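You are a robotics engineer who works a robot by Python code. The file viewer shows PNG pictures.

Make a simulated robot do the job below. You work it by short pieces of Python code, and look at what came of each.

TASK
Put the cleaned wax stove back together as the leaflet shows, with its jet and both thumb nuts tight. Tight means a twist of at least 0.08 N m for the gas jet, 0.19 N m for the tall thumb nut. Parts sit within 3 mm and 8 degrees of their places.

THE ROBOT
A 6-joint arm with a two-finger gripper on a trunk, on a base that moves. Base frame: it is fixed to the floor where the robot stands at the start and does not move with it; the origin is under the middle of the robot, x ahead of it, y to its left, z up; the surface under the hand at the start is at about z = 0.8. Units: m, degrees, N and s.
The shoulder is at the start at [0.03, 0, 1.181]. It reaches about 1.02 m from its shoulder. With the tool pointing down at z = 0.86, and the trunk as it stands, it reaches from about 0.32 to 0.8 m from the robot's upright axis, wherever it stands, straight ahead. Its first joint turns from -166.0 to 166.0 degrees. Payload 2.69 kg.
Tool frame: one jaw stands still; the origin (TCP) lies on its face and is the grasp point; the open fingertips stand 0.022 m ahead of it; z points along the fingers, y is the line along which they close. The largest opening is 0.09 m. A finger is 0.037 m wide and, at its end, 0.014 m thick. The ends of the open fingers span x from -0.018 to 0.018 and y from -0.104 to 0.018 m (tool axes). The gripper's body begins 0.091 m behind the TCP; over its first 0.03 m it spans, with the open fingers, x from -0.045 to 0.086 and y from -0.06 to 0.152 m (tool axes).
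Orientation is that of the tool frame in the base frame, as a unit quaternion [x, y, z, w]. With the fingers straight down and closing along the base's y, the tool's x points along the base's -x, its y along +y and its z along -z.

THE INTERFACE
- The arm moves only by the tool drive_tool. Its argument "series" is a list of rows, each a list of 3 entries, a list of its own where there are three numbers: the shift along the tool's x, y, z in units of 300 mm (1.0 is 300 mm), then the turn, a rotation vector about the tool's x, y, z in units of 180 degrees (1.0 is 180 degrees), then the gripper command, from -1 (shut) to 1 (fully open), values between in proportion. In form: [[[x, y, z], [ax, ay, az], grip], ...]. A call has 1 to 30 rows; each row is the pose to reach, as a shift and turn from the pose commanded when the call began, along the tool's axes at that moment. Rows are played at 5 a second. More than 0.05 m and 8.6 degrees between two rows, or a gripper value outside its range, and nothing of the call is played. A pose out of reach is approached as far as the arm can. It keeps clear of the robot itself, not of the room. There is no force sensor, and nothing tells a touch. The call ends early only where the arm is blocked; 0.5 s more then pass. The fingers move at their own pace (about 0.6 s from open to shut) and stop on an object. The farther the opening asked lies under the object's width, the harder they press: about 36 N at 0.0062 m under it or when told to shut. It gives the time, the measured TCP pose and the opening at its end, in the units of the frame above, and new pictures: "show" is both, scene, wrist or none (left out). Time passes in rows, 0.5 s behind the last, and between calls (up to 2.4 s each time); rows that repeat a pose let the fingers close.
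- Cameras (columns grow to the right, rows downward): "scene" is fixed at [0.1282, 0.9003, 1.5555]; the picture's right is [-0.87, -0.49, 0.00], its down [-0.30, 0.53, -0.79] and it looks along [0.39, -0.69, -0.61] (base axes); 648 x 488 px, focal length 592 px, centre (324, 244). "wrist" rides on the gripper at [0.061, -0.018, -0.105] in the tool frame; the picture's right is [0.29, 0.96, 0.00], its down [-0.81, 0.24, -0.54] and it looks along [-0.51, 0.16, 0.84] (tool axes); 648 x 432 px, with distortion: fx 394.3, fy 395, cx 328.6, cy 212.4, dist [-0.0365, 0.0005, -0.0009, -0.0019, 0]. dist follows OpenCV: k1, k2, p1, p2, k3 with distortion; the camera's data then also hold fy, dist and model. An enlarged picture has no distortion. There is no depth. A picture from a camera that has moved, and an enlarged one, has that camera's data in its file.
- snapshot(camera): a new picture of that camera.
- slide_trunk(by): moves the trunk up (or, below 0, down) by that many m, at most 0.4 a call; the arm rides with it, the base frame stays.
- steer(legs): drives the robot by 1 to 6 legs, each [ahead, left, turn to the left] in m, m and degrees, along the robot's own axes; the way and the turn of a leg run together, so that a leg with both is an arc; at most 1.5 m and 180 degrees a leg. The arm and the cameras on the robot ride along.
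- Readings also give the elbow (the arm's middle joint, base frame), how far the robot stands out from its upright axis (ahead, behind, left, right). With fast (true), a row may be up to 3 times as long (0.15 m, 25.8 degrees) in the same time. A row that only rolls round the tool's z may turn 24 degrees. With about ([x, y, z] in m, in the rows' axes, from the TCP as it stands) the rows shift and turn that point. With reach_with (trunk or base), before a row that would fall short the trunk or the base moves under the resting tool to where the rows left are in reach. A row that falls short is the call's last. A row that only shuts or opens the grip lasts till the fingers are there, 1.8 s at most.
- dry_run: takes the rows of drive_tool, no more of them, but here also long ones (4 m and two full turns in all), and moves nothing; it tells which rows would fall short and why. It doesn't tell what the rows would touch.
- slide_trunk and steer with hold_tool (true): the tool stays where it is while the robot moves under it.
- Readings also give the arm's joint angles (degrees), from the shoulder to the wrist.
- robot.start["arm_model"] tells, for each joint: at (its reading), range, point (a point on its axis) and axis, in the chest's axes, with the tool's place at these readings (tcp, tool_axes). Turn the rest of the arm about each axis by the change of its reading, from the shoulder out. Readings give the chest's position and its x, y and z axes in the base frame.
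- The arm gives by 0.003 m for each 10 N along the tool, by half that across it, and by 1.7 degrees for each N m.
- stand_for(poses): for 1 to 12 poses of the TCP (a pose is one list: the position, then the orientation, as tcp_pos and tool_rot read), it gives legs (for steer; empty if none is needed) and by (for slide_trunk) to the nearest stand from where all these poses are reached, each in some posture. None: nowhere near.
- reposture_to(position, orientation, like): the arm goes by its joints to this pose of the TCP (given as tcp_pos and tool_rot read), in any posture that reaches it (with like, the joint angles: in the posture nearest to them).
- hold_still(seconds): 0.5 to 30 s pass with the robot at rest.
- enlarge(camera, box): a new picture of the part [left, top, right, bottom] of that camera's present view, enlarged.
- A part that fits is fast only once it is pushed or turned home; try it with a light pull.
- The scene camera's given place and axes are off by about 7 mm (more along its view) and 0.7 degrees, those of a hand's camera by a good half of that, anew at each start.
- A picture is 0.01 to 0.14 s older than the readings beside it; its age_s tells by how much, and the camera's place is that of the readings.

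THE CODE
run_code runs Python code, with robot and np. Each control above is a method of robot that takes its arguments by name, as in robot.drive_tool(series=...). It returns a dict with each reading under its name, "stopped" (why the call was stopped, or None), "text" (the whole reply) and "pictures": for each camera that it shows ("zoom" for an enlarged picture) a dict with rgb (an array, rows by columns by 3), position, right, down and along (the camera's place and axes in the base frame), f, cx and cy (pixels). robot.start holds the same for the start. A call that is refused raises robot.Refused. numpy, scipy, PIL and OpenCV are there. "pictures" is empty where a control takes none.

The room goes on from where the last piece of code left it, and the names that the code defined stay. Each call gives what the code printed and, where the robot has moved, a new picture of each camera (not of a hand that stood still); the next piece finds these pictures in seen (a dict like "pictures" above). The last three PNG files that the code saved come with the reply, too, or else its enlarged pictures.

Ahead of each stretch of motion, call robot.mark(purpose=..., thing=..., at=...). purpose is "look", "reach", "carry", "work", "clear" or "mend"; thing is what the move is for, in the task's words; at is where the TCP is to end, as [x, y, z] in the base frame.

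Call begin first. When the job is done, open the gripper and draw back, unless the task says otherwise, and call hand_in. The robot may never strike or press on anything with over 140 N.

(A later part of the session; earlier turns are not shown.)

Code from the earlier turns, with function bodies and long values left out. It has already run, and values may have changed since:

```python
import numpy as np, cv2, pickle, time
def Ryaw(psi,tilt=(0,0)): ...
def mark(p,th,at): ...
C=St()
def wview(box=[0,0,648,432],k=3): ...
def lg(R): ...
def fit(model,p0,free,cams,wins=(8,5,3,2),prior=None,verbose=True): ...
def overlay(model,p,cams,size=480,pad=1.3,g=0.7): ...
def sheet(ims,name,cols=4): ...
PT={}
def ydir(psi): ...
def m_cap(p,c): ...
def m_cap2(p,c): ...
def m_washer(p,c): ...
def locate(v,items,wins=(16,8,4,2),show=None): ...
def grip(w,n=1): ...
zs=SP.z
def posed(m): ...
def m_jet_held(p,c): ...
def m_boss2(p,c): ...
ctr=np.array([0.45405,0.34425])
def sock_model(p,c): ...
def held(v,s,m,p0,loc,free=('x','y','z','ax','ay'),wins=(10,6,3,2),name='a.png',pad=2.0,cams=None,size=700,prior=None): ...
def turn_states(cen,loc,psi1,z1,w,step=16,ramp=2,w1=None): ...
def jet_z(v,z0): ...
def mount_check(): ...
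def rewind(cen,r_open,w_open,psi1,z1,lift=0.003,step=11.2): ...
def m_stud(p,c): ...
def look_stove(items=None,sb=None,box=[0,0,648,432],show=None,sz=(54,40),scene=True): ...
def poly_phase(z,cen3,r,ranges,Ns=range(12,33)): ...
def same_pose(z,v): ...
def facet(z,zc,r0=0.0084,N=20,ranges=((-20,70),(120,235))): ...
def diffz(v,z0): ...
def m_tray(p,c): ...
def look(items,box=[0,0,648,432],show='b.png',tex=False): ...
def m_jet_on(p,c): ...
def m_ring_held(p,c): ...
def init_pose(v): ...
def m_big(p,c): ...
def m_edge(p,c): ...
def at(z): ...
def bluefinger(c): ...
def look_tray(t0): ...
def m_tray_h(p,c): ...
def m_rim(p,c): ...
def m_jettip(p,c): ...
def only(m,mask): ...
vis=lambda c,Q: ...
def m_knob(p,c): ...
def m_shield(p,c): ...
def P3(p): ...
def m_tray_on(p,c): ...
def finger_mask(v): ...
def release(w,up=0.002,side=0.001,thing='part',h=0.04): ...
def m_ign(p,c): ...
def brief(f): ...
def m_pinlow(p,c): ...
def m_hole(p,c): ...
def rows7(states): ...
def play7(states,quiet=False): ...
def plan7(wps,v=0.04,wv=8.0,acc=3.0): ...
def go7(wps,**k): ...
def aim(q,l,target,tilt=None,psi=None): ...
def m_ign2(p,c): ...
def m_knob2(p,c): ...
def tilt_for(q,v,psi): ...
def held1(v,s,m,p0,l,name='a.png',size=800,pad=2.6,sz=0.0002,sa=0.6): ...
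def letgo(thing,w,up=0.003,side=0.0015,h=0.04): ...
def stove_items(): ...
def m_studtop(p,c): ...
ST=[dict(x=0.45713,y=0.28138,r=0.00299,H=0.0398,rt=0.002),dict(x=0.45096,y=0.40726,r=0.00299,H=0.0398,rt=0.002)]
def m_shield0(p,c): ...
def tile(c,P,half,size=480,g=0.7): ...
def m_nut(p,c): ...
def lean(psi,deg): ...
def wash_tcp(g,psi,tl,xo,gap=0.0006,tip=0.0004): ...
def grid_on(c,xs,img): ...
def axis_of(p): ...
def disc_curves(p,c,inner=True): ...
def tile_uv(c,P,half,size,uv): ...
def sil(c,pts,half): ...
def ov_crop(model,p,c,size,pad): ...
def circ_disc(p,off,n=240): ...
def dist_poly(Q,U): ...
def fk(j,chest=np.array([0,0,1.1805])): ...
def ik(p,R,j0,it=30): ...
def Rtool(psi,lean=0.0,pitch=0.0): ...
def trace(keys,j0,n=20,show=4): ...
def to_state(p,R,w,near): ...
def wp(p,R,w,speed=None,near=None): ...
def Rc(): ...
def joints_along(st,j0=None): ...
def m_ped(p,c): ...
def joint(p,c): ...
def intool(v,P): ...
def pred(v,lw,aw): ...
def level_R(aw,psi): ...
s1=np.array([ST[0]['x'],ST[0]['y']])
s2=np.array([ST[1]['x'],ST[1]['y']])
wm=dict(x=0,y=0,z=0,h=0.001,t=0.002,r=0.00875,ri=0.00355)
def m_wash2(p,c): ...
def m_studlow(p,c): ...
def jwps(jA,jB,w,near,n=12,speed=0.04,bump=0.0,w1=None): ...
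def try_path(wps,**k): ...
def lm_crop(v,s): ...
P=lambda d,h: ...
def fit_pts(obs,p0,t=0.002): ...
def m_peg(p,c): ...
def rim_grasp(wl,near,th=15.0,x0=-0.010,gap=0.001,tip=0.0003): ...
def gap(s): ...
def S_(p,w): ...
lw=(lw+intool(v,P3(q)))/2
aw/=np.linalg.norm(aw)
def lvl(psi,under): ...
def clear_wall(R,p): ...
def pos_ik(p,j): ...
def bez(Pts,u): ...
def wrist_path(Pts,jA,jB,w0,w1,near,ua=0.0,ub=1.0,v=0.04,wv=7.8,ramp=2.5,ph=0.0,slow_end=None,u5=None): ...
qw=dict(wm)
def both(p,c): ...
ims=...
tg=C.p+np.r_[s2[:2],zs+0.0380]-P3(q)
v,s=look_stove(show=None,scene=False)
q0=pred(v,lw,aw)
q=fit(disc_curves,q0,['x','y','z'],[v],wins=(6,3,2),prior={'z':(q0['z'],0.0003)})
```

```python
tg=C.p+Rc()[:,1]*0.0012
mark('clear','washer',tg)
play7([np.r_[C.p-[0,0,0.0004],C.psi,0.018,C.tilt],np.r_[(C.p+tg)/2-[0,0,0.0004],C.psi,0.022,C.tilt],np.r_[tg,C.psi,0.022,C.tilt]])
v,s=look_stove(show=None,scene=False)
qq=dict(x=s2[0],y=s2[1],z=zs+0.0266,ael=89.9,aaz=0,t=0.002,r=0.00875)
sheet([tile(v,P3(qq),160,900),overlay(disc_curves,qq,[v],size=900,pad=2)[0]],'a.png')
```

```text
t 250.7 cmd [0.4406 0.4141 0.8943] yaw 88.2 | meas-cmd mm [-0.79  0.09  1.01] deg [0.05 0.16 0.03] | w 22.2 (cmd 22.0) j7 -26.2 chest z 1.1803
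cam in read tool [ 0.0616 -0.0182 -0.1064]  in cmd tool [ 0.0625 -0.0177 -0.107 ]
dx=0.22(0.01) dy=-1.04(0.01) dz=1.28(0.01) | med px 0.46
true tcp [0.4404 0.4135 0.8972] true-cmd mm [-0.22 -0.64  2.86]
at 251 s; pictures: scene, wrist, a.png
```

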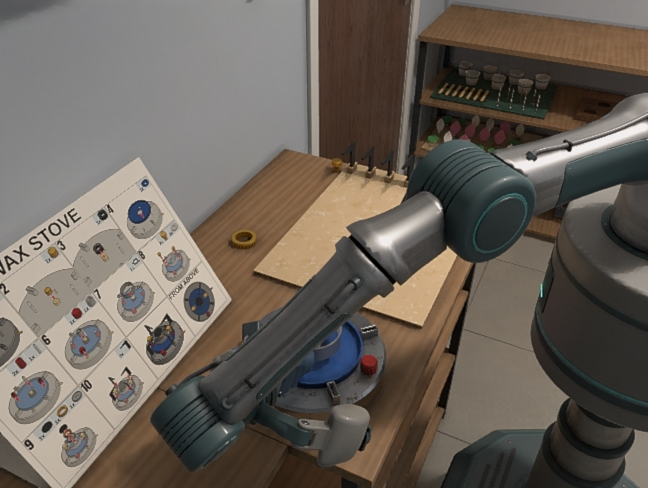

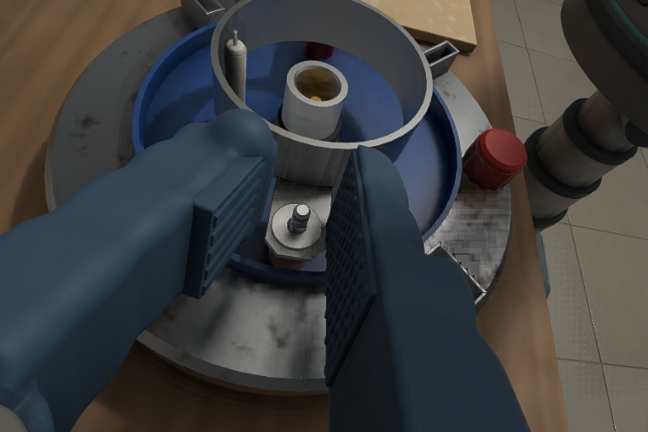

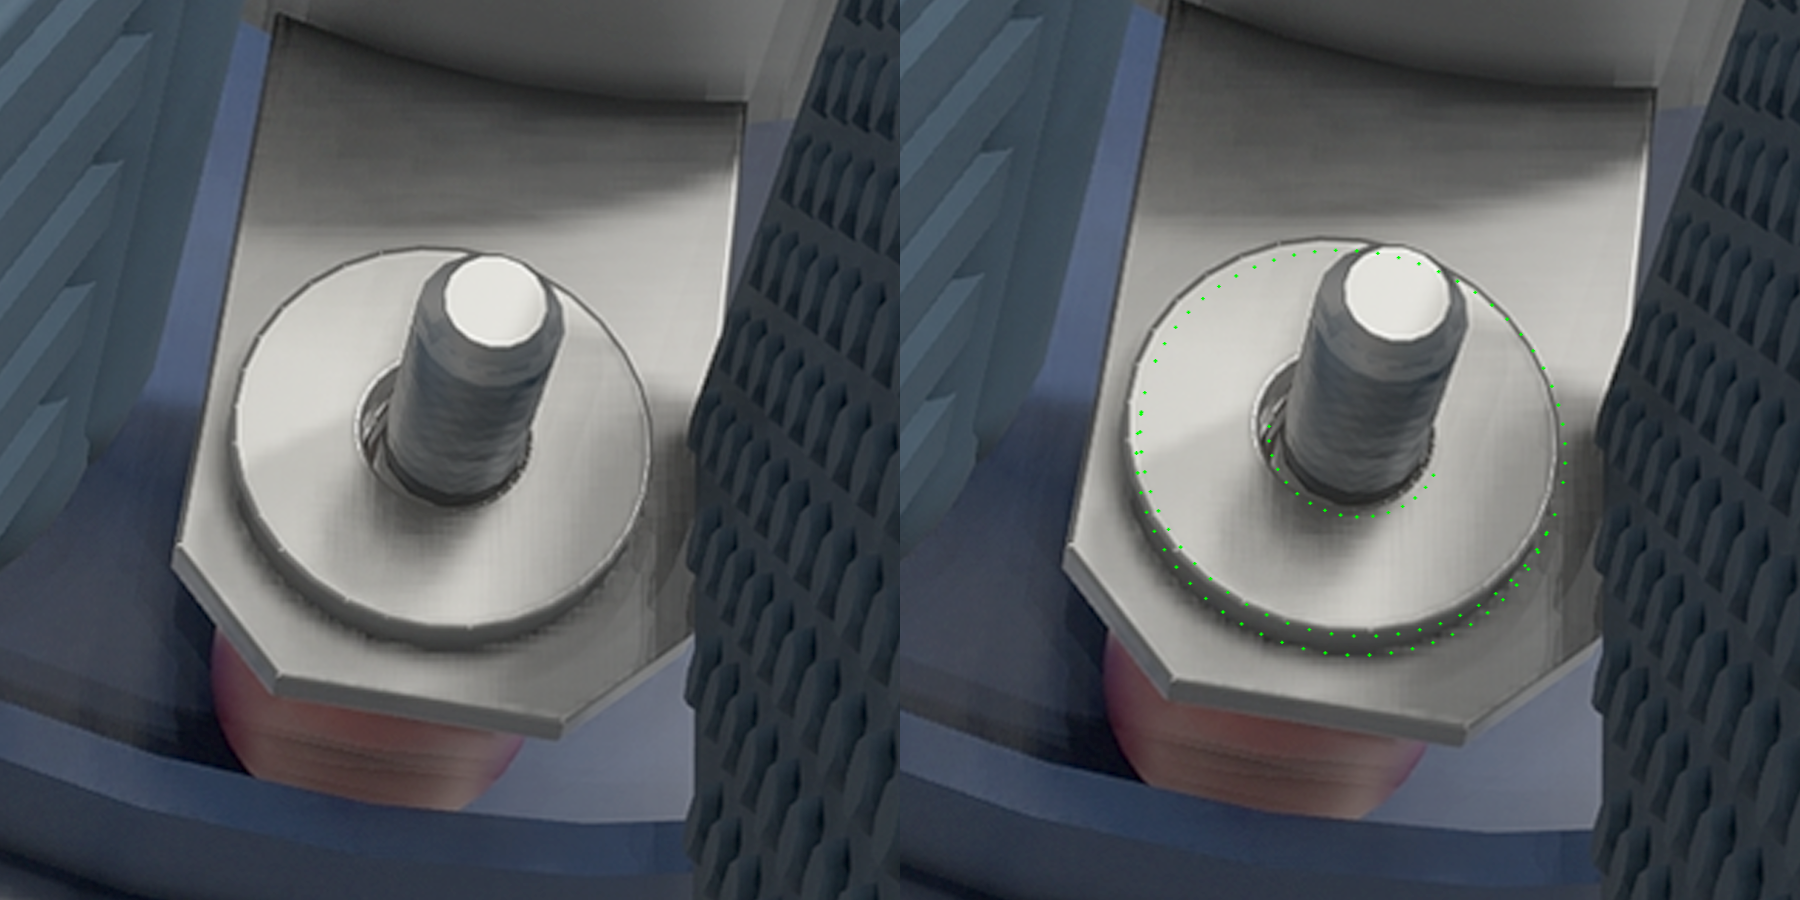

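```python
for L in C.log[:34]:
    R=Ryaw(L[1],L[3]); m=L[4]; e=np.degrees(lg(m['R']@R.T))
    print('%.0f'%m['t'],L[0],'psi %.1f'%L[1],'w %.1f/%.1f'%(L[2]*1000,m['w']*1000),L[3].round(1),((m['p']-L[0])*1000).round(1),e.round(2),'j7 %.1f'%m['j'][-1])
print(PT['n1'],PT['n2'])
```

```text
4 [ 0.425 -0.05   0.99 ] psi 80.0 w 45.0/44.6 [0. 0.] [-0.8 -0.5  2.5] [-0.09 -0.07  0.18] j7 -87.0
6 [ 0.4071 -0.0277  0.8695] psi 107.0 w 25.0/24.6 [0. 0.] [-1.5  1.2  1.3] [ 0.11  0.34 -0.17] j7 -111.6
7 [ 0.408  -0.028   0.8324] psi 107.0 w 22.0/21.9 [0. 0.] [0.7 1.1 1.5] [-0.25  0.04 -0.17] j7 -106.5
8 [ 0.408  -0.028   0.8324] psi 107.0 w 12.0/14.3 [0. 0.] [-0.   0.8  3.2] [ 0.02 -0.16 -0.17] j7 -109.7
9 [ 0.408  -0.024   0.8774] psi 107.0 w 12.0/14.3 [0. 0.] [-0.2  1.1  1.5] [-0.2  -0.28 -0.17] j7 -109.8
13 [0.4448 0.3422 0.9093] psi 121.0 w 12.0/13.6 [0. 0.] [ 0.7 -0.4  0.8] [ 0.11  0.2  -0.23] j7 -81.5
14 [0.4476 0.3409 0.8815] psi 121.0 w 12.0/13.6 [0. 0.] [-1.1 -0.1  1.6] [ 0.11  0.2  -0.23] j7 -81.9
15 [0.4477 0.3413 0.879 ] psi 121.0 w 12.0/13.2 [0. 0.] [-0.9 -1.6  2.1] [ 0.11  0.2  -0.23] j7 -81.8
20 [0.4613 0.3401 0.878 ] psi -122.0 w 12.0/13.5 [0. 0.] [0.7 1.4 2.1] [ 0.1   0.06 -0.1 ] j7 160.0
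26 [0.4568 0.335  0.8742] psi 196.0 w 20.5/20.4 [0. 0.] [1.3 0.8 1.5] [-0.24  0.08  0.44] j7 -157.9
27 [0.4565 0.3362 0.8742] psi 196.0 w 12.0/15.1 [0. 0.] [0.8 0.7 2.8] [-0.15  0.21 -0.26] j7 -157.6
33 [0.4609 0.3397 0.8728] psi -124.0 w 12.0/15.1 [0. 0.] [-0.4 -0.5  4. ] [ 0.3   0.42 -0.31] j7 161.8
39 [0.4569 0.3349 0.875 ] psi 196.0 w 20.5/19.9 [0. 0.] [-0.1 -1.4  2.4] [0.2  0.26 0.33] j7 -158.7
40 [0.4565 0.3362 0.875 ] psi 196.0 w 12.0/15.0 [0. 0.] [-0.1  0.8  1.6] [-0.13  0.1  -0.13] j7 -157.8
45 [0.4614 0.3406 0.8747] psi -117.0 w 12.0/14.5 [0. 0.] [-0.2 -0.2  1.1] [0.08 0.32 0.09] j7 154.8
46 [0.4608 0.3396 0.8747] psi -125.0 w 12.0/14.5 [0. 0.] [-0.4 -0.4  0.8] [0.1  0.05 0.03] j7 163.2
50 [0.4463 0.3471 0.875 ] psi 70.0 w 20.5/20.4 [0. 0.] [-0.1  0.3  1.7] [-0.32  0.06 -0.04] j7 -29.6
51 [0.4463 0.3471 0.875 ] psi 70.0 w 12.0/15.1 [0. 0.] [-0.  -0.1  1.3] [-0.35 -0.1  -0.2 ] j7 -29.3
54 [0.4556 0.3522 0.8748] psi -10.0 w 12.0/13.1 [0. 0.] [-0.  -0.4  3.3] [-0.08  0.35 -0.1 ] j7 49.5
55 [0.4587 0.351  0.8728] psi -34.0 w 8.9/12.5 [0. 0.] [0.4 0.2 5.2] [-0.4   0.24  0.17] j7 73.8
55 [0.4595 0.3504 0.8728] psi -41.0 w 8.9/12.0 [0. 0.] [ 1.1 -0.5  5.1] [-0.43  0.16 -0.22] j7 80.7
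56 [0.4617 0.3473 0.8728] psi -68.0 w 8.9/12.0 [0. 0.] [-0.2 -0.1  5.7] [-0.32  0.35  0.17] j7 107.0
62 [0.4549 0.3359 0.875 ] psi 185.0 w 20.5/20.1 [0. 0.] [0.1 0.1 2.5] [-0.01  0.23  0.04] j7 -147.2
62 [0.4549 0.3359 0.875 ] psi 185.0 w 11.0/14.5 [0. 0.] [ 0.1 -0.1  1.1] [0.23 0.01 0.04] j7 -147.0
67 [0.4572 0.3518 0.8738] psi -22.0 w 11.0/11.6 [0. 0.] [ 0.8 -0.5  3.2] [-0.16 -0.2  -0.01] j7 62.0
67 [0.4582 0.3513 0.8738] psi -30.0 w 11.0/11.6 [0. 0.] [ 0.5 -0.6  4.6] [-0.03 -0.11 -0.13] j7 69.8
68 [0.4604 0.3495 0.872 ] psi -50.0 w 7.8/10.7 [0. 0.] [ 0.9 -1.5  5.8] [-0.2  -0.16  0.2 ] j7 89.4
69 [0.4611 0.3485 0.872 ] psi -58.0 w 7.8/10.7 [0. 0.] [ 0.6 -1.2  6.8] [-0.19  0.37  0.1 ] j7 96.8
70 [0.4618 0.347  0.872 ] psi -70.0 w 7.8/10.1 [0. 0.] [ 0.2 -1.2  7.5] [ 0.16  0.03 -0.05] j7 109.0
71 [0.4632 0.3475 0.884 ] psi -70.0 w 21.0/20.2 [0. 0.] [ 0.4 -0.1  0.5] [-0.19  0.13 -0.05] j7 109.1
74 [0.6212 0.2646 0.8452] psi 2.0 w 39.0/38.5 [0. 0.] [ 1.1 -0.7  0.2] [ 0.11  0.23 -0.4 ] j7 22.2
76 [0.6221 0.2642 0.823 ] psi 2.0 w 38.0/38.5 [0. 0.] [-0.6 -0.3 -0.1] [-0.    0.23  0.18] j7 21.7
76 [0.6221 0.2642 0.823 ] psi 2.0 w 26.0/28.5 [0. 0.] [0.4 0.4 2.4] [0.11 0.12 0.29] j7 21.8
79 [0.4533 0.3586 0.9053] psi 3.0 w 26.0/28.5 [0. 0.] [-1.1 -0.5  0.6] [-0.12  0.11  0.09] j7 37.1
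{'x': np.float64(0.46346448727758155), 'y': np.float64(-0.25383710335921156), 'z': np.float64(0.8124410413124669), 'H': np.float64(0.027946636920818193), 'h': np.float64(0.01783061786976205), 'r': np.float64(0.012238765777183507), 'rs': np.float64(0.006829814270715197)} {'x': np.float64(0.7123343549043275), 'y': np.float64(-0.22791231975508933), 'z': 0.8013, 'H': np.float64(0.027946636920818193), 'h': np.float64(0.01783061786976205), 'r': np.float64(0.012238765777183507), 'rs': np.float64(0.006829814270715197)}
at 251 s; pictures: none, as the robot has not moved
```

```python
def finger_pts(w,zl=0.017):
    xs=np.linspace(-0.0185,0.0185,20); F=[[x,y,z] for x in xs for y,z in [(0,0.022),(0.005,0.022),(0.010,0.021),(0.014,0.018),(0.018,0.010),(0,0.012),(0,0.0),(0.02,0),(0,-0.02),(0.024,-0.02)]]
    xs=np.linspace(-0.021,0.021,22); M=[[x,-w-y,z] for x in xs for y,z in [(0,0.008),(0.003,zl-0.003),(0.007,zl),(0.012,zl),(0.018,zl-0.003),(0.024,0.006),(0.029,-0.005),(0.034,-0.02),(0.002,0)]]
    return np.array(F),np.array(M)
def d_tube(Pw,c,r0,r1,ztop):
    r=np.hypot(*(Pw[:,:2]-np.array(c)[:2]).T); dr=np.maximum(r0-r,r-r1); dz=Pw[:,2]-ztop
    return np.where((dr>0)&(dz>0),np.hypot(dr,dz),np.maximum(dr,dz)).min()
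OBS=[(ctr,0.0409,0.0434,zs+0.0496),((0.4892,0.3459),-1,0.0044,zs+0.052)]
def clr(s,obs=None,zl=0.017):
    R=Ryaw(s[3],s[5:7]); return [min(d_tube(P_@R.T+s[:3],*o) for o in (obs or OBS))*1000 for P_ in finger_pts(s[4],zl)]
n1=PT['n1']; psn=20.0; Rn=Ryaw(psn)
ln=np.array([-0.010,-0.01225-0.0008,0.0055])      # head top centre in the tool
gp=np.array([n1['x'],n1['y'],n1['z']+n1['H']])-Rn@ln
hov=gp+[0,0,0.026]+ydir(psn)*0.002-np.array([-0.0005,0.0003,0.0018])
jA,_=ik(C.p,Rc(),C.m['j']); jB,e=ik(hov,Rn,[27,48,0,115,0,20,-49]); print(jA.round(0),jB.round(0),e)
Pts=[C.p,C.p+[0,0.012,0.07],C.p+[0,-0.12,0.07],hov+[-0.03,0.2,0.06],hov+[-0.01,0.02,0.06],hov]
st,JJ=wrist_path(Pts,jA,jB,C.w,0.034,C.psi,ua=0.04,ub=0.88,v=0.045,ramp=3.5)
print(len(st),robot.dry_run(series=rows7(st[:30]))['text'][:200])
for s_,j_ in zip(st,JJ): print(s_[:3].round(3),s_[3].round(0),s_[5:].round(0),j_.round(0),np.round(clr(s_+[0,-0.0006,0.0028,0,0,0,0]),1))
```

```text
[-57.  85.   0.  38. -32. 110. -27.] [ 30.  45.   0. 114.  -0.  22. -50.] 7.3377799349277295e-06
20 every row is in reach
[0.441 0.415 0.903] 88.0 [-61.  -2.] [-57.  83.   0.  40. -32. 110. -27.] [ 7.3 13.6]
[0.44  0.407 0.921] 90.0 [-59.  -1.] [-56.  78.   0.  47. -31. 106. -28.] [ 9.6 15.7]
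[0.44  0.377 0.937] 92.0 [-56.   2.] [-54.  71.   0.  59. -28.  99. -30.] [17.4 15.3]
[0.439 0.335 0.944] 92.0 [-51.   6.] [-50.  64.   0.  71. -25.  92. -32.] [26.4 21.4]
[0.438 0.292 0.947] 91.0 [-46.  10.] [-46.  58.   0.  80. -23.  85. -34.] [30.4 24. ]
[0.436 0.249 0.948] 88.0 [-41.  14.] [-41.  54.   0.  88. -21.  78. -35.] [58.5 53.2]
[0.436 0.206 0.947] 84.0 [-36.  17.] [-36.  50.   0.  95. -18.  72. -37.] [90.8 90.8]
[0.435 0.163 0.946] 79.0 [-30.  20.] [-30.  47.   0. 100. -16.  67. -38.] [127.6 132.8]
[0.434 0.121 0.943] 74.0 [-24.  21.] [-23.  44.   0. 105. -14.  61. -40.] [164.5 176.4]
[0.434 0.08  0.941] 68.0 [-18.  22.] [-17.  42.   0. 109. -13.  56. -41.] [201.3 219.1]
[0.434 0.041 0.938] 61.0 [-13.  21.] [-10.  40.   0. 113. -11.  51. -42.] [237.9 260.9]
[0.434 0.003 0.935] 55.0 [-8. 19.] [ -4.  39.   0. 115.  -9.  47. -44.] [274.4 302. ]
[ 0.434 -0.035  0.931] 49.0 [-4. 16.] [  2.  38.   0. 117.  -7.  42. -45.] [311.4 343.5]
[ 0.435 -0.074  0.926] 42.0 [-2. 13.] [  8.  37.   0. 119.  -6.  37. -46.] [349.2 386. ]
[ 0.436 -0.114  0.921] 36.0 [0. 9.] [ 15.  37.   0. 120.  -4.  33. -47.] [388.5 429.9]
[ 0.438 -0.156  0.914] 30.0 [1. 5.] [ 20.  37.   0. 120.  -2.  28. -49.] [429.6 475.9]
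[ 0.442 -0.198  0.903] 25.0 [0. 1.] [ 26.  39.   0. 119.  -0.  23. -50.] [470.4 521.3]
[ 0.445 -0.226  0.89 ] 22.0 [-0. -0.] [ 29.  41.   0. 117.  -0.  22. -50.] [498.9 552.2]
[ 0.448 -0.24   0.877] 20.0 [-0. -0.] [ 30.  44.   0. 114.  -0.  22. -50.] [512.8 566.9]
[ 0.449 -0.243  0.87 ] 20.0 [ 0. -0.] [ 30.  45.   0. 114.  -0.  22. -50.] [516.  570.2]
at 251 s; pictures: scene, wrist
```

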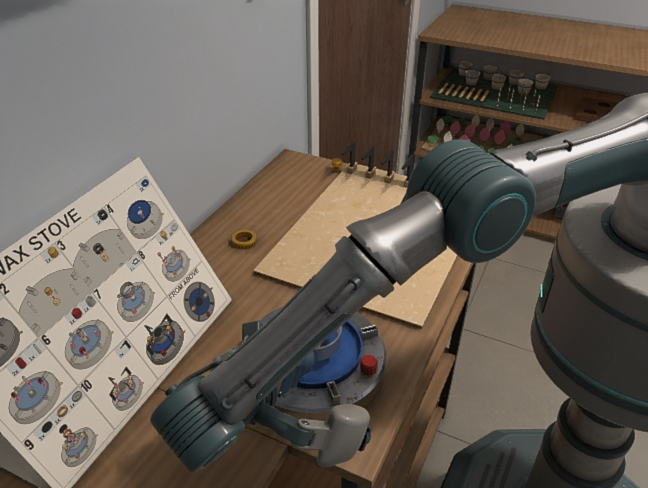

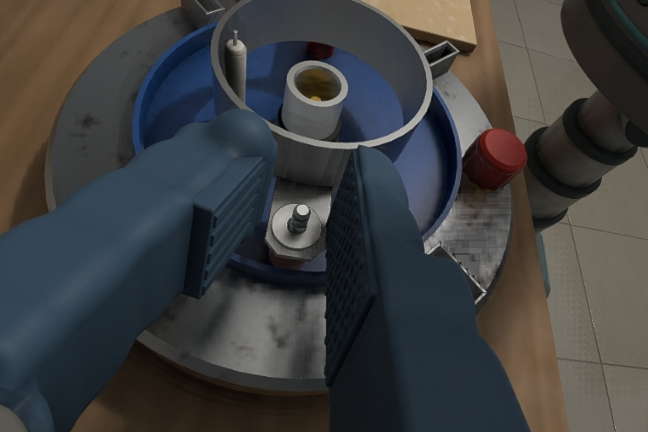

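```python
Pts[1]=C.p+[0,0.02,0.085]
st,JJ=wrist_path(Pts,jA,jB,C.w,0.034,C.psi,ua=0.04,ub=0.88,v=0.045,ramp=4)
print(len(st),robot.dry_run(series=rows7(st[:30]))['text'][:200],JJ[:,5].max(),[np.round(clr(s_+[0,-0.0006,0.0028,0,0,0,0]),0) for s_ in st[:5]])
st[-1,5:]=0
mark('reach','thumb nut',st[-1][:3])
play7(st)
v=look([(m_nut,n1)]); Vn1=v
print(intool(v,[n1['x'],n1['y'],n1['z']+n1['H']])*1000)
```

```text
21 every row is in reach 109.76450632853658 [array([ 7., 14.]), array([14., 20.]), array([17., 18.]), array([31., 26.]), array([30., 27.])]
t 256.1 cmd [ 0.4494 -0.2434  0.8701] yaw 20.0 | meas-cmd mm [-1.42  0.41  0.51] deg [ 0.09  0.13 -0.19] | w 34.0 (cmd 34.0) j7 -50.5 chest z 1.1810
cam in read tool [ 0.0615 -0.0185 -0.1068]  in cmd tool [ 0.0625 -0.0177 -0.1074]
dx=-0.52(0.06) dy=0.73(0.03) dz=-1.21(0.12) | med px 0.42
true tcp [ 0.448  -0.2425  0.8704] true-cmd mm [-1.47  0.89  0.33]
[-10.6401 -15.9576  30.0383]
at 256 s; pictures: scene, wrist, b.png
```

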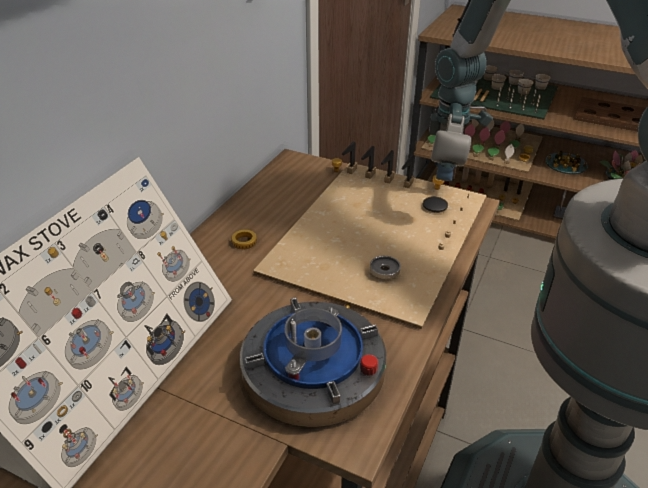

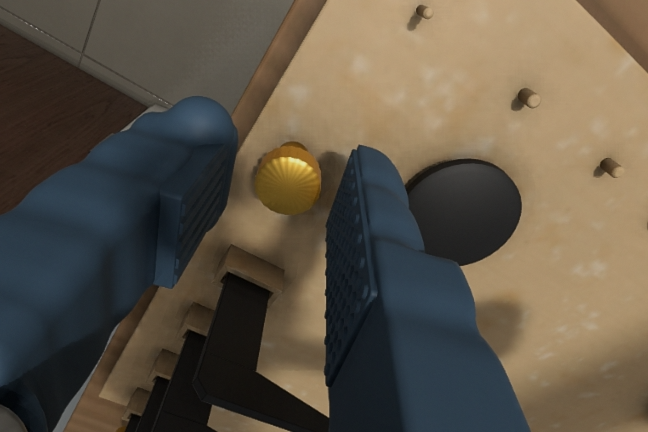

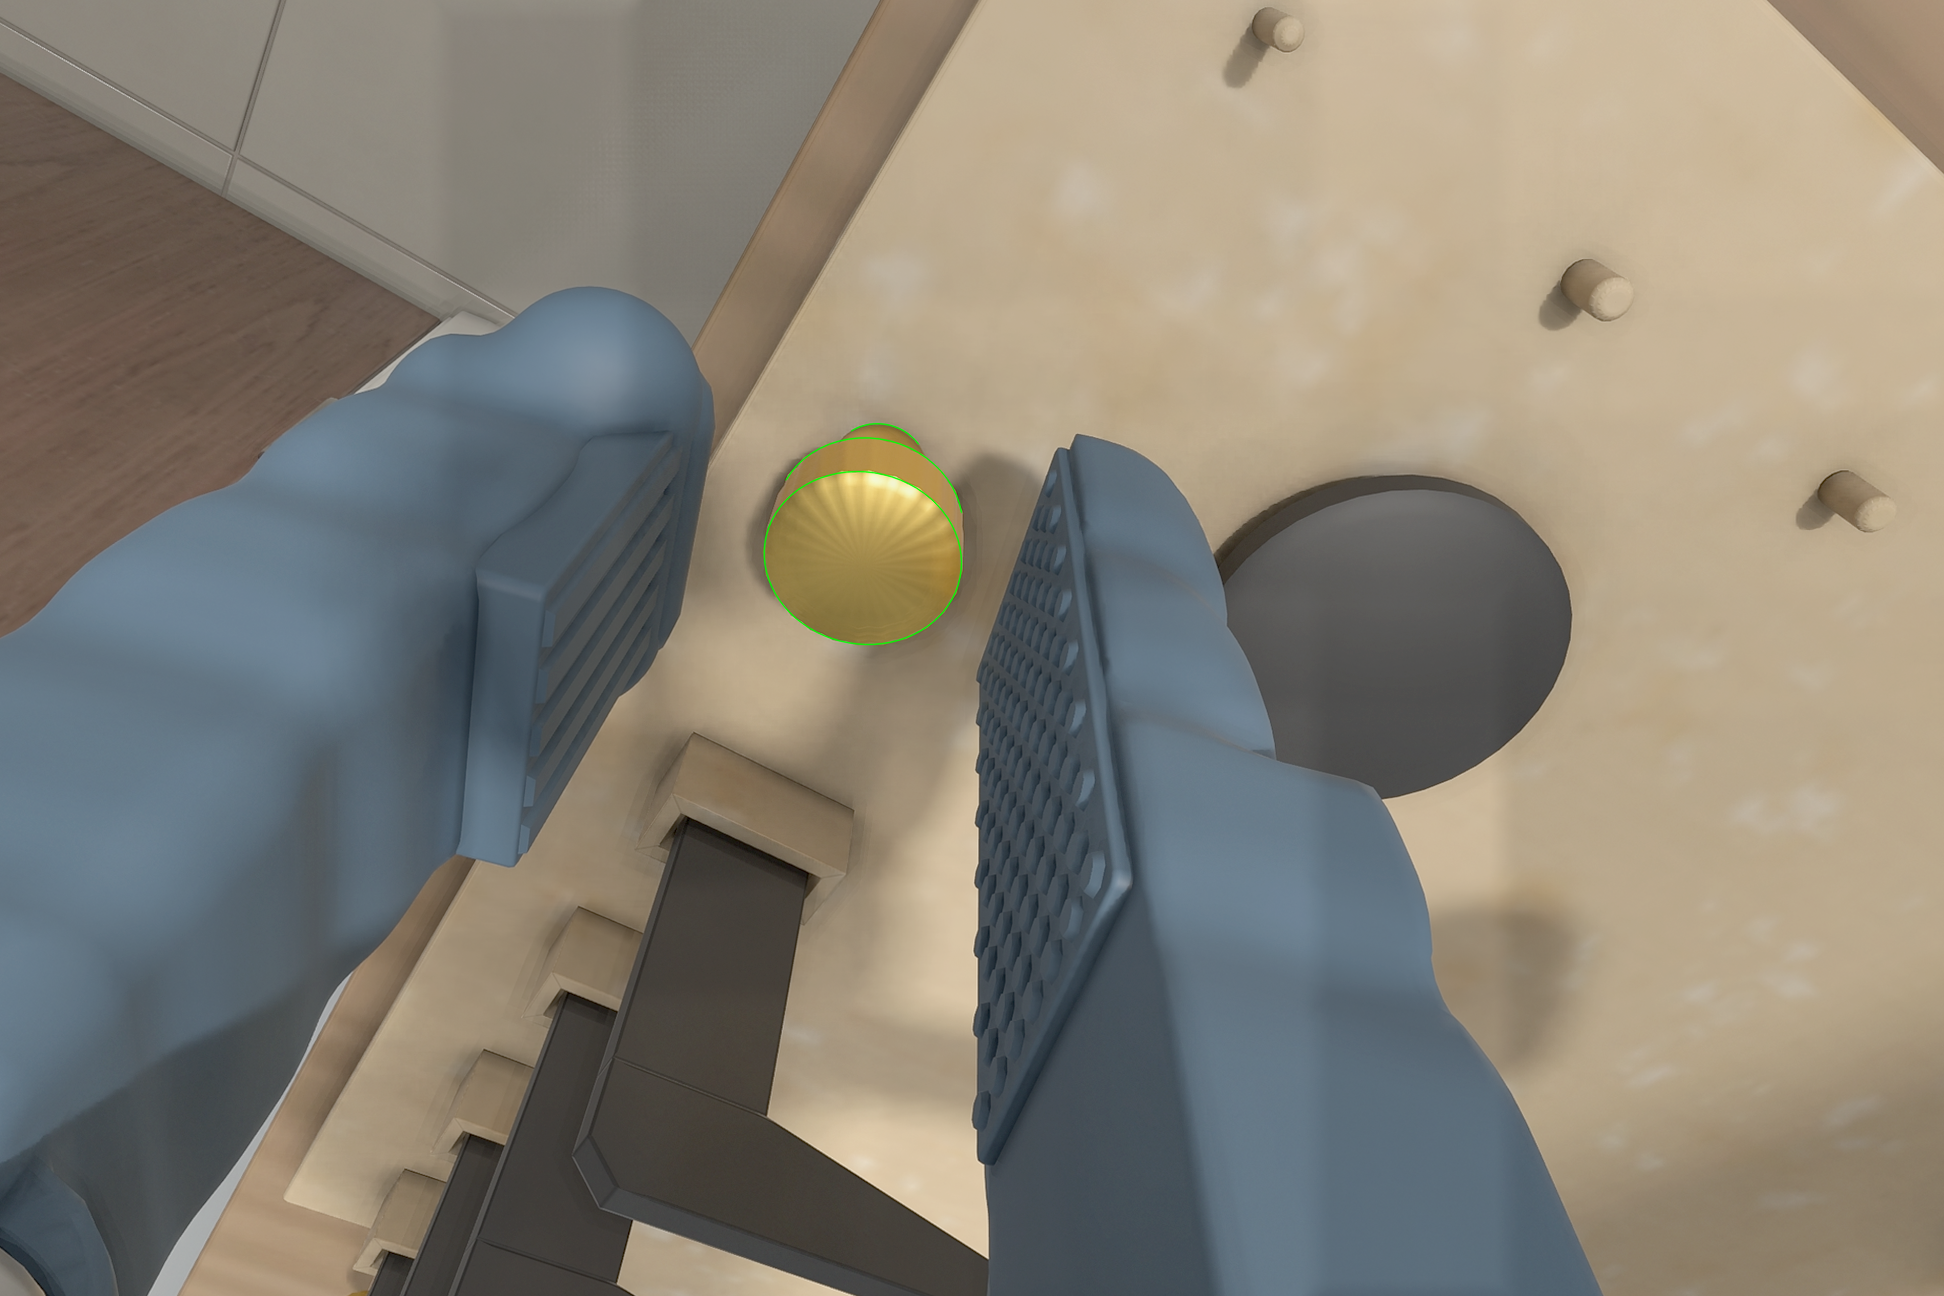

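```python
top=np.array([n1['x'],n1['y'],n1['z']+n1['H']])
ln=np.array([-0.0095,-0.01225-0.0011,0.0050])
tg=top-v.T[1]@ln-C.err-[0,0,0.0007]
mark('reach','thumb nut',tg)
go7([(tg+[0,0,0.012],C.psi,0.032,0.008),(tg,C.psi,0.031,0.005)],acc=2)
v=look([(m_nut,n1)],show=None); Vn1b=v
print(intool(v,top)*1000)
sheet([tile(v,top,260,900),overlay(m_nut,n1,[v],size=900,pad=2)[0]],'a.png')
```

```text
t 257.5 cmd [ 0.4514 -0.2454  0.8443] yaw 20.0 | meas-cmd mm [-0.83  0.33  1.75] deg [-0.11 -0.02 -0.08] | w 31.8 (cmd 31.0) j7 -49.9 chest z 1.1810
cam in read tool [ 0.062  -0.0175 -0.1045]  in cmd tool [ 0.0626 -0.0167 -0.1064]
dx=-0.46(0.05) dy=0.81(0.03) dz=-0.57(0.09) | med px 0.44
true tcp [ 0.4501 -0.2444  0.8453] true-cmd mm [-1.36  1.08  0.96]
[ -9.3588 -13.4671   4.9658]
at 258 s; pictures: scene, wrist, a.png
```

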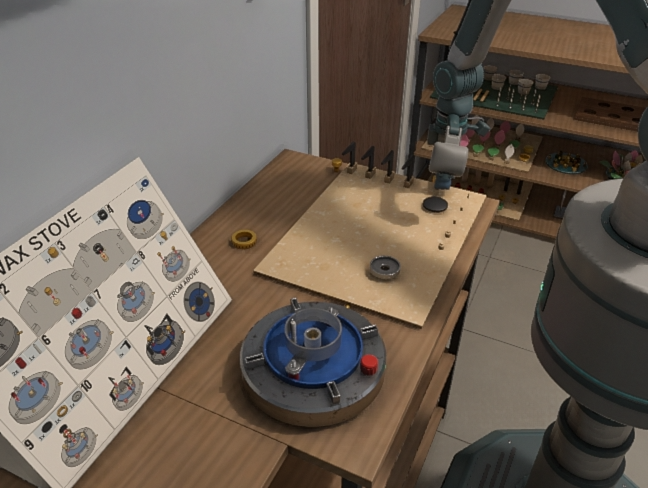

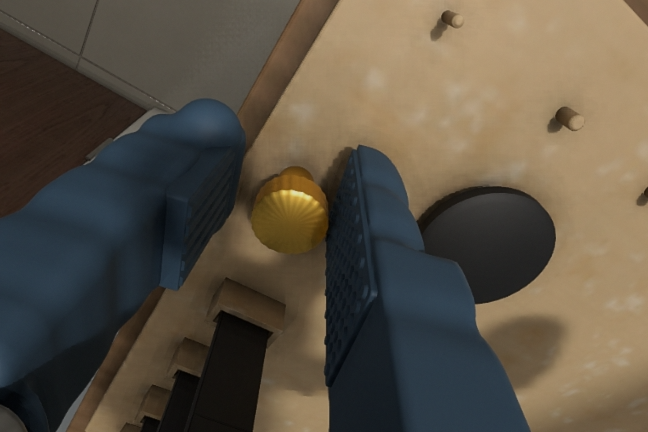

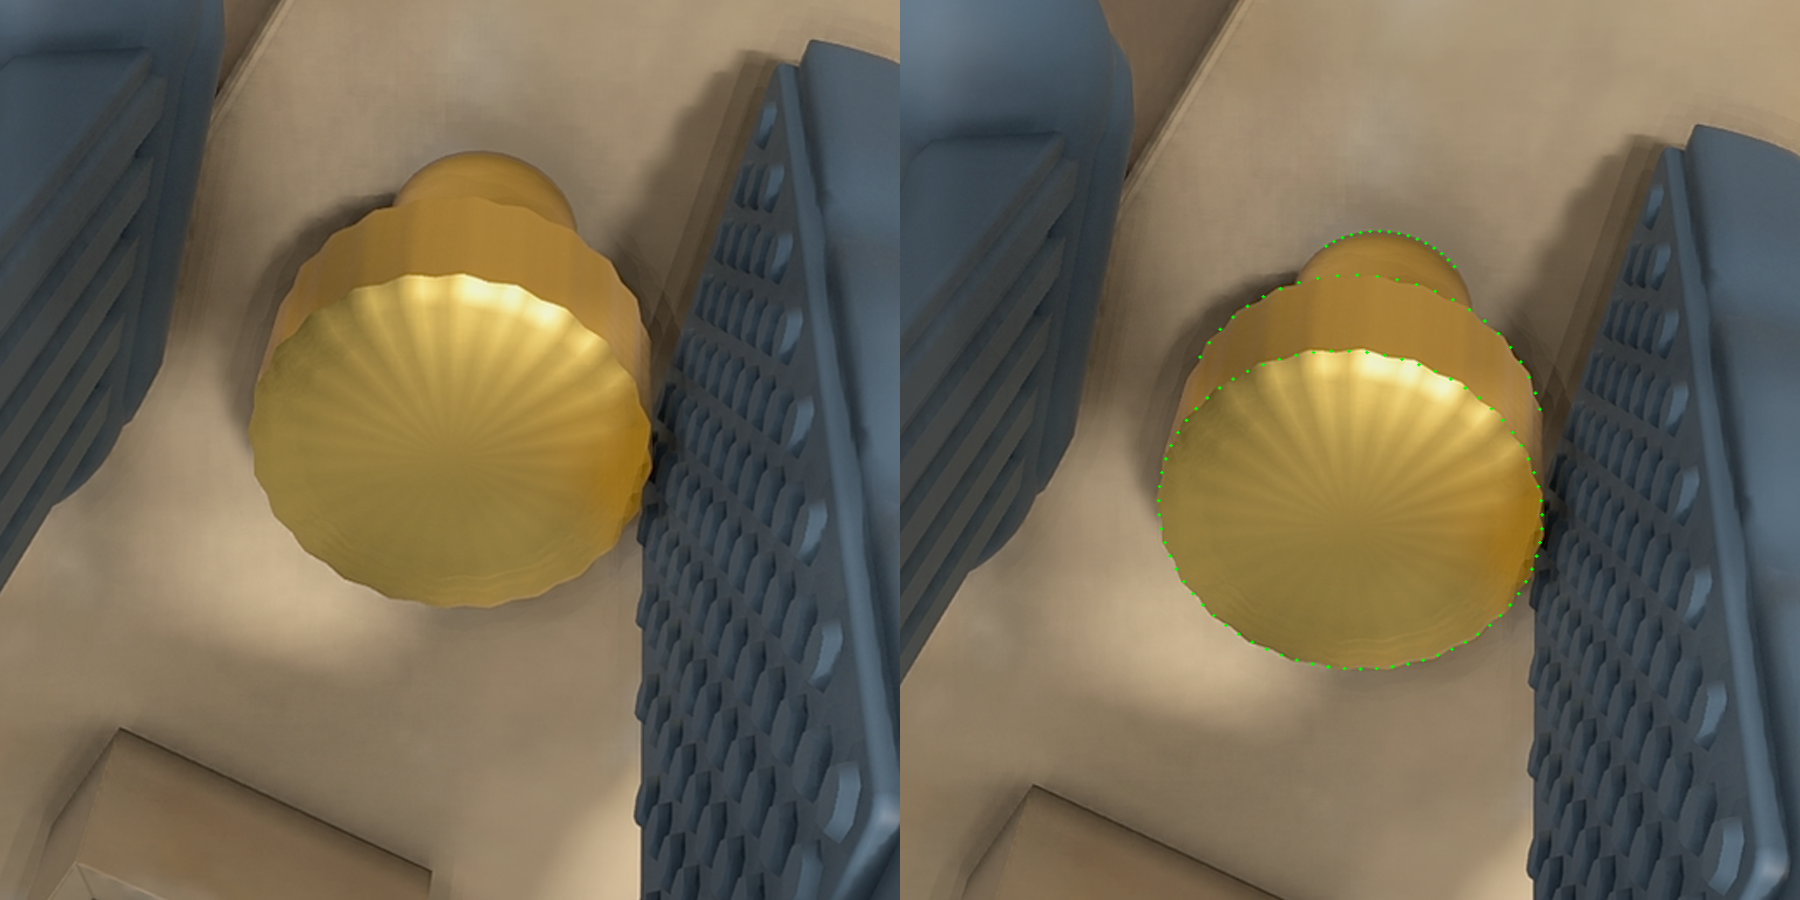

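```python
tg=C.p-ydir(C.psi)*0.0004
play7([S_(tg,0.027),S_(tg,0.0238),S_(tg,0.0205),S_(tg,0.0205)])
v=wview(); init_pose(v); v.occ=finger_mask(v)
pn=dict(n1); pn.update(ax=0,ay=0,az=0)
q=fit(posed(m_nut),pn,['x','y','ax','ay'],[v],wins=(8,4,2))
print(q)
sheet([tile(v,top,260,900),overlay(posed(m_nut),q,[v],size=900,pad=2)[0]],'a.png')
```

```text
t 258.9 cmd [ 0.4516 -0.2458  0.8443] yaw 20.0 | meas-cmd mm [-1.17  0.91  2.35] deg [-0.02  0.11 -0.08] | w 23.6 (cmd 20.5) j7 -50.0 chest z 1.1810
cam in read tool [ 0.0611 -0.0187 -0.1055]  in cmd tool [ 0.0618 -0.0174 -0.108 ]
x=464.61(0.04) y=-253.58(0.05) ax=-0.33(0.11) ay=-0.07(0.09) | med px 0.46
{'x': np.float64(0.46460572773435754), 'y': np.float64(-0.2535786531899146), 'z': np.float64(0.8124410413124669), 'H': np.float64(0.027946636920818193), 'h': np.float64(0.01783061786976205), 'r': np.float64(0.012238765777183507), 'rs': np.float64(0.006829814270715197), 'ax': np.float64(-0.33317051274540965), 'ay': np.float64(-0.07436247171931304), 'az': 0}
at 259 s; pictures: scene, wrist, a.png
```

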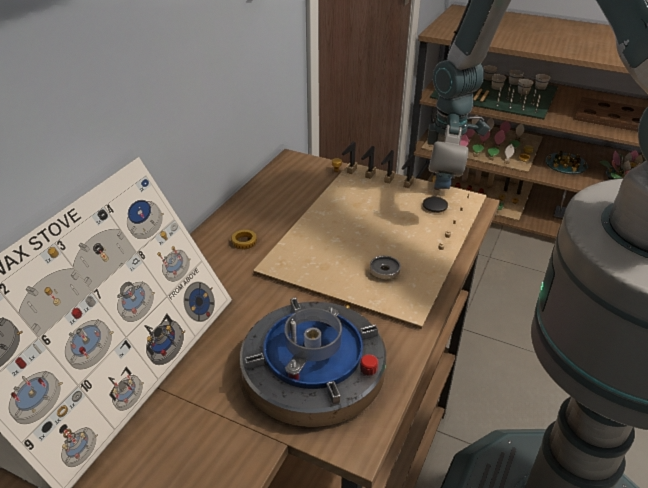

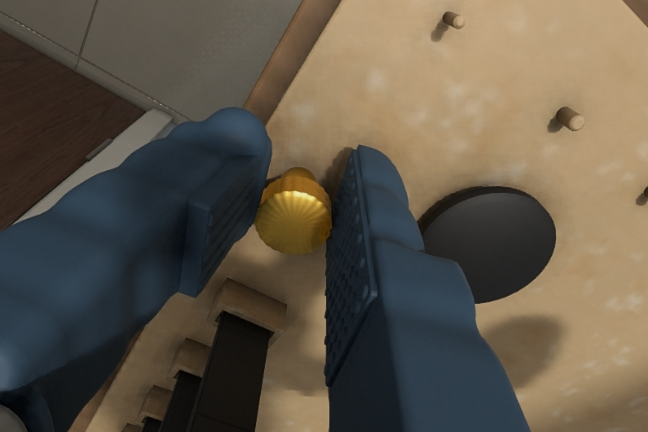

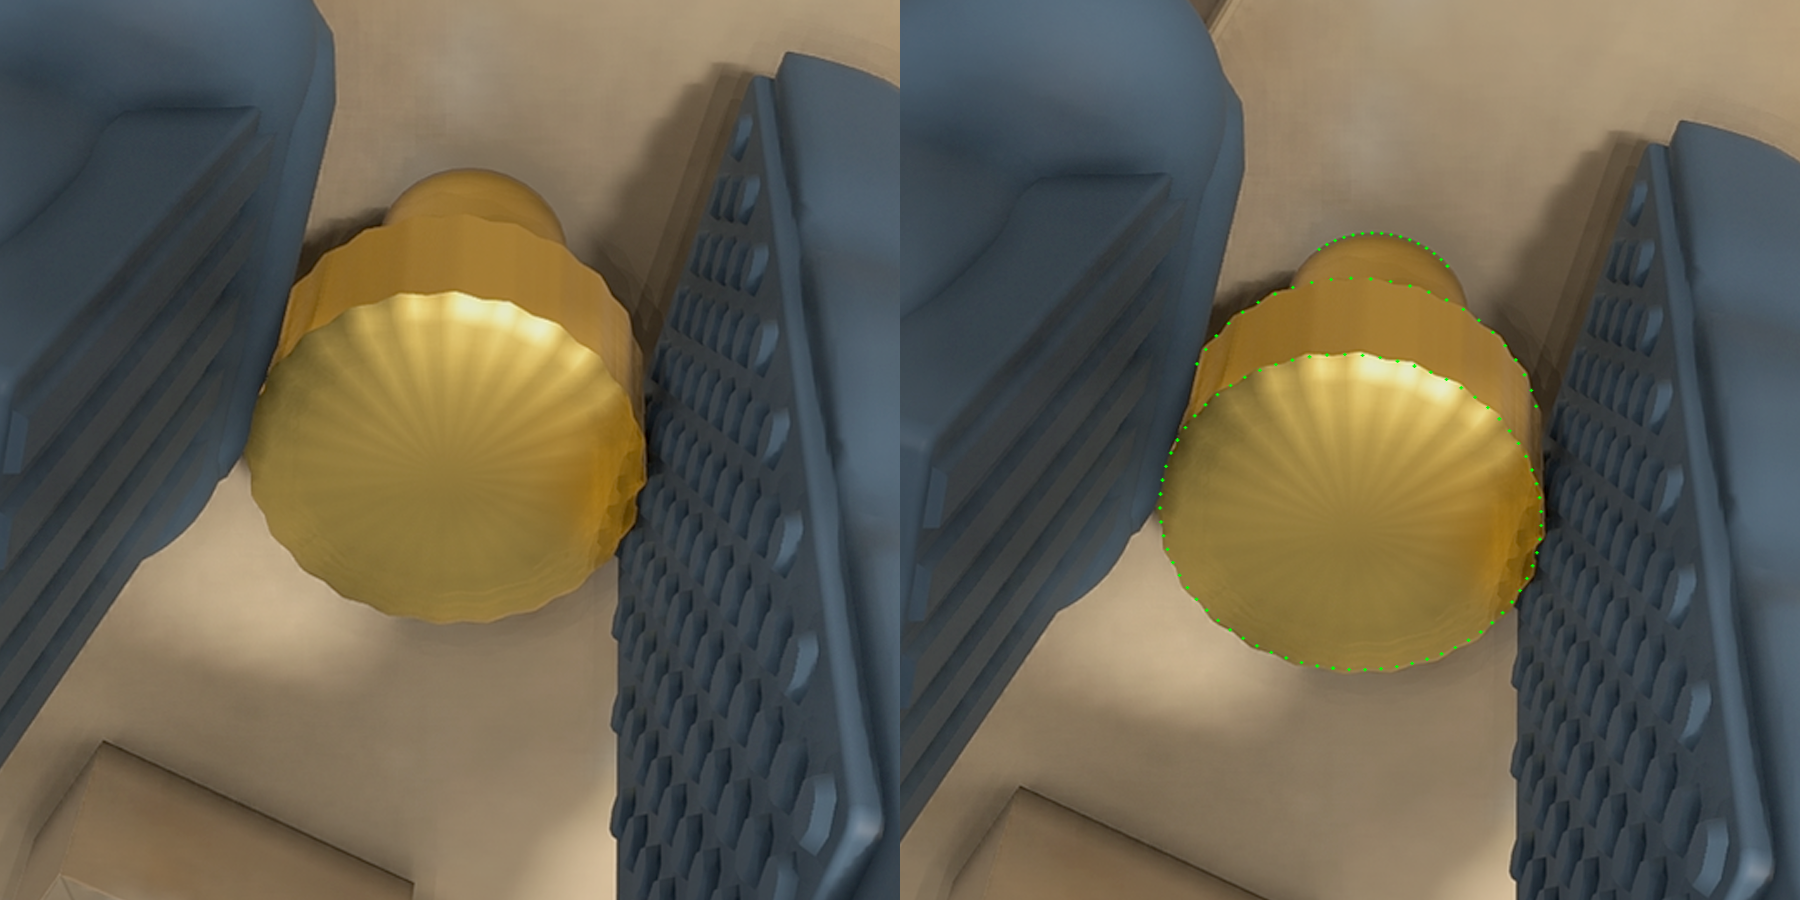

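```python
lnut=intool(v,P3(q)); print(lnut*1000)
ps=115.0; eS=np.array([-0.0005,0.0003,0.0018])
hov=np.r_[s1[:2],zs+0.0445]-Ryaw(ps)@lnut-eS
jA,_=ik(C.p,Rc(),C.m['j']); jB,e=ik(hov,Ryaw(ps),[-30,45,0,110,0,25,-85])
Pts=[C.p,C.p+[0,0,0.08],C.p+[-0.02,0.12,0.09],hov+[-0.01,-0.15,0.02],hov+[0,-0.01,0.03],hov]
st,JJ=wrist_path(Pts,jA,jB,C.w,C.w,C.psi,ua=0.08,ub=0.85,v=0.045,ramp=3.5)
st[:,5:]=0
print(len(st),robot.dry_run(series=rows7(st[:30]))['text'][:100]); print(st[:,:4].round(3))
mark('carry','thumb nut',hov)
play7(st)
v,s=look_stove(sb=np.r_[s1[:2],zs+0.05],show='b.png')
q,l=held(v,s,m_nut,n1,lnut)
print((P3(q)-np.r_[s1[:2],zs])*1000,l*1000)
```

```text
[-10.0924 -12.2919  34.2012]
17 every row is in reach
[[  0.451  -0.245   0.853  20.061]
 [  0.45   -0.238   0.873  20.789]
 [  0.448  -0.213   0.895  25.679]
 [  0.445  -0.174   0.91   33.167]
 [  0.444  -0.136   0.919  40.669]
 [  0.442  -0.098   0.925  48.183]
 [  0.442  -0.061   0.93   55.714]
 [  0.442  -0.024   0.934  63.259]
 [  0.442   0.012   0.936  70.815]
 [  0.442   0.05    0.939  78.375]
 [  0.443   0.088   0.94   85.933]
 [  0.444   0.127   0.941  93.483]
 [  0.446   0.168   0.942 101.019]
 [  0.448   0.212   0.94  108.398]
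 [  0.45    0.244   0.936 112.77 ]
 [  0.451   0.262   0.929 114.567]
 [  0.451   0.267   0.923 115.003]]
t 263.4 cmd [0.4508 0.2667 0.9233] yaw 115.0 | meas-cmd mm [ 0.54 -0.14  1.66] deg [0.16 0.04 0.06] | w 23.6 (cmd 20.5) j7 -82.9 chest z 1.1812
cam in read tool [ 0.0607 -0.017  -0.1053]  in cmd tool [ 0.0614 -0.0174 -0.1068]
dx=-0.09(0.01) dy=0.01(0.01) dz=-0.13(0.02) | med px 0.57
true tcp [0.4507 0.2667 0.9249] true-cmd mm [-0.09 -0.08  1.57]
x=457.29(0.04) y=280.90(0.04) z=891.18(0.02) ax=0.36(0.08) ay=0.22(0.10) | med px 0.44
in tool [-10.01 -12.01  33.76] tilt [-0.  -0.4]
[ 0.1619 -0.4838 44.7492] [-10.0067 -12.013   33.7574]
at 263 s; pictures: scene, wrist, b.png, a.png
```

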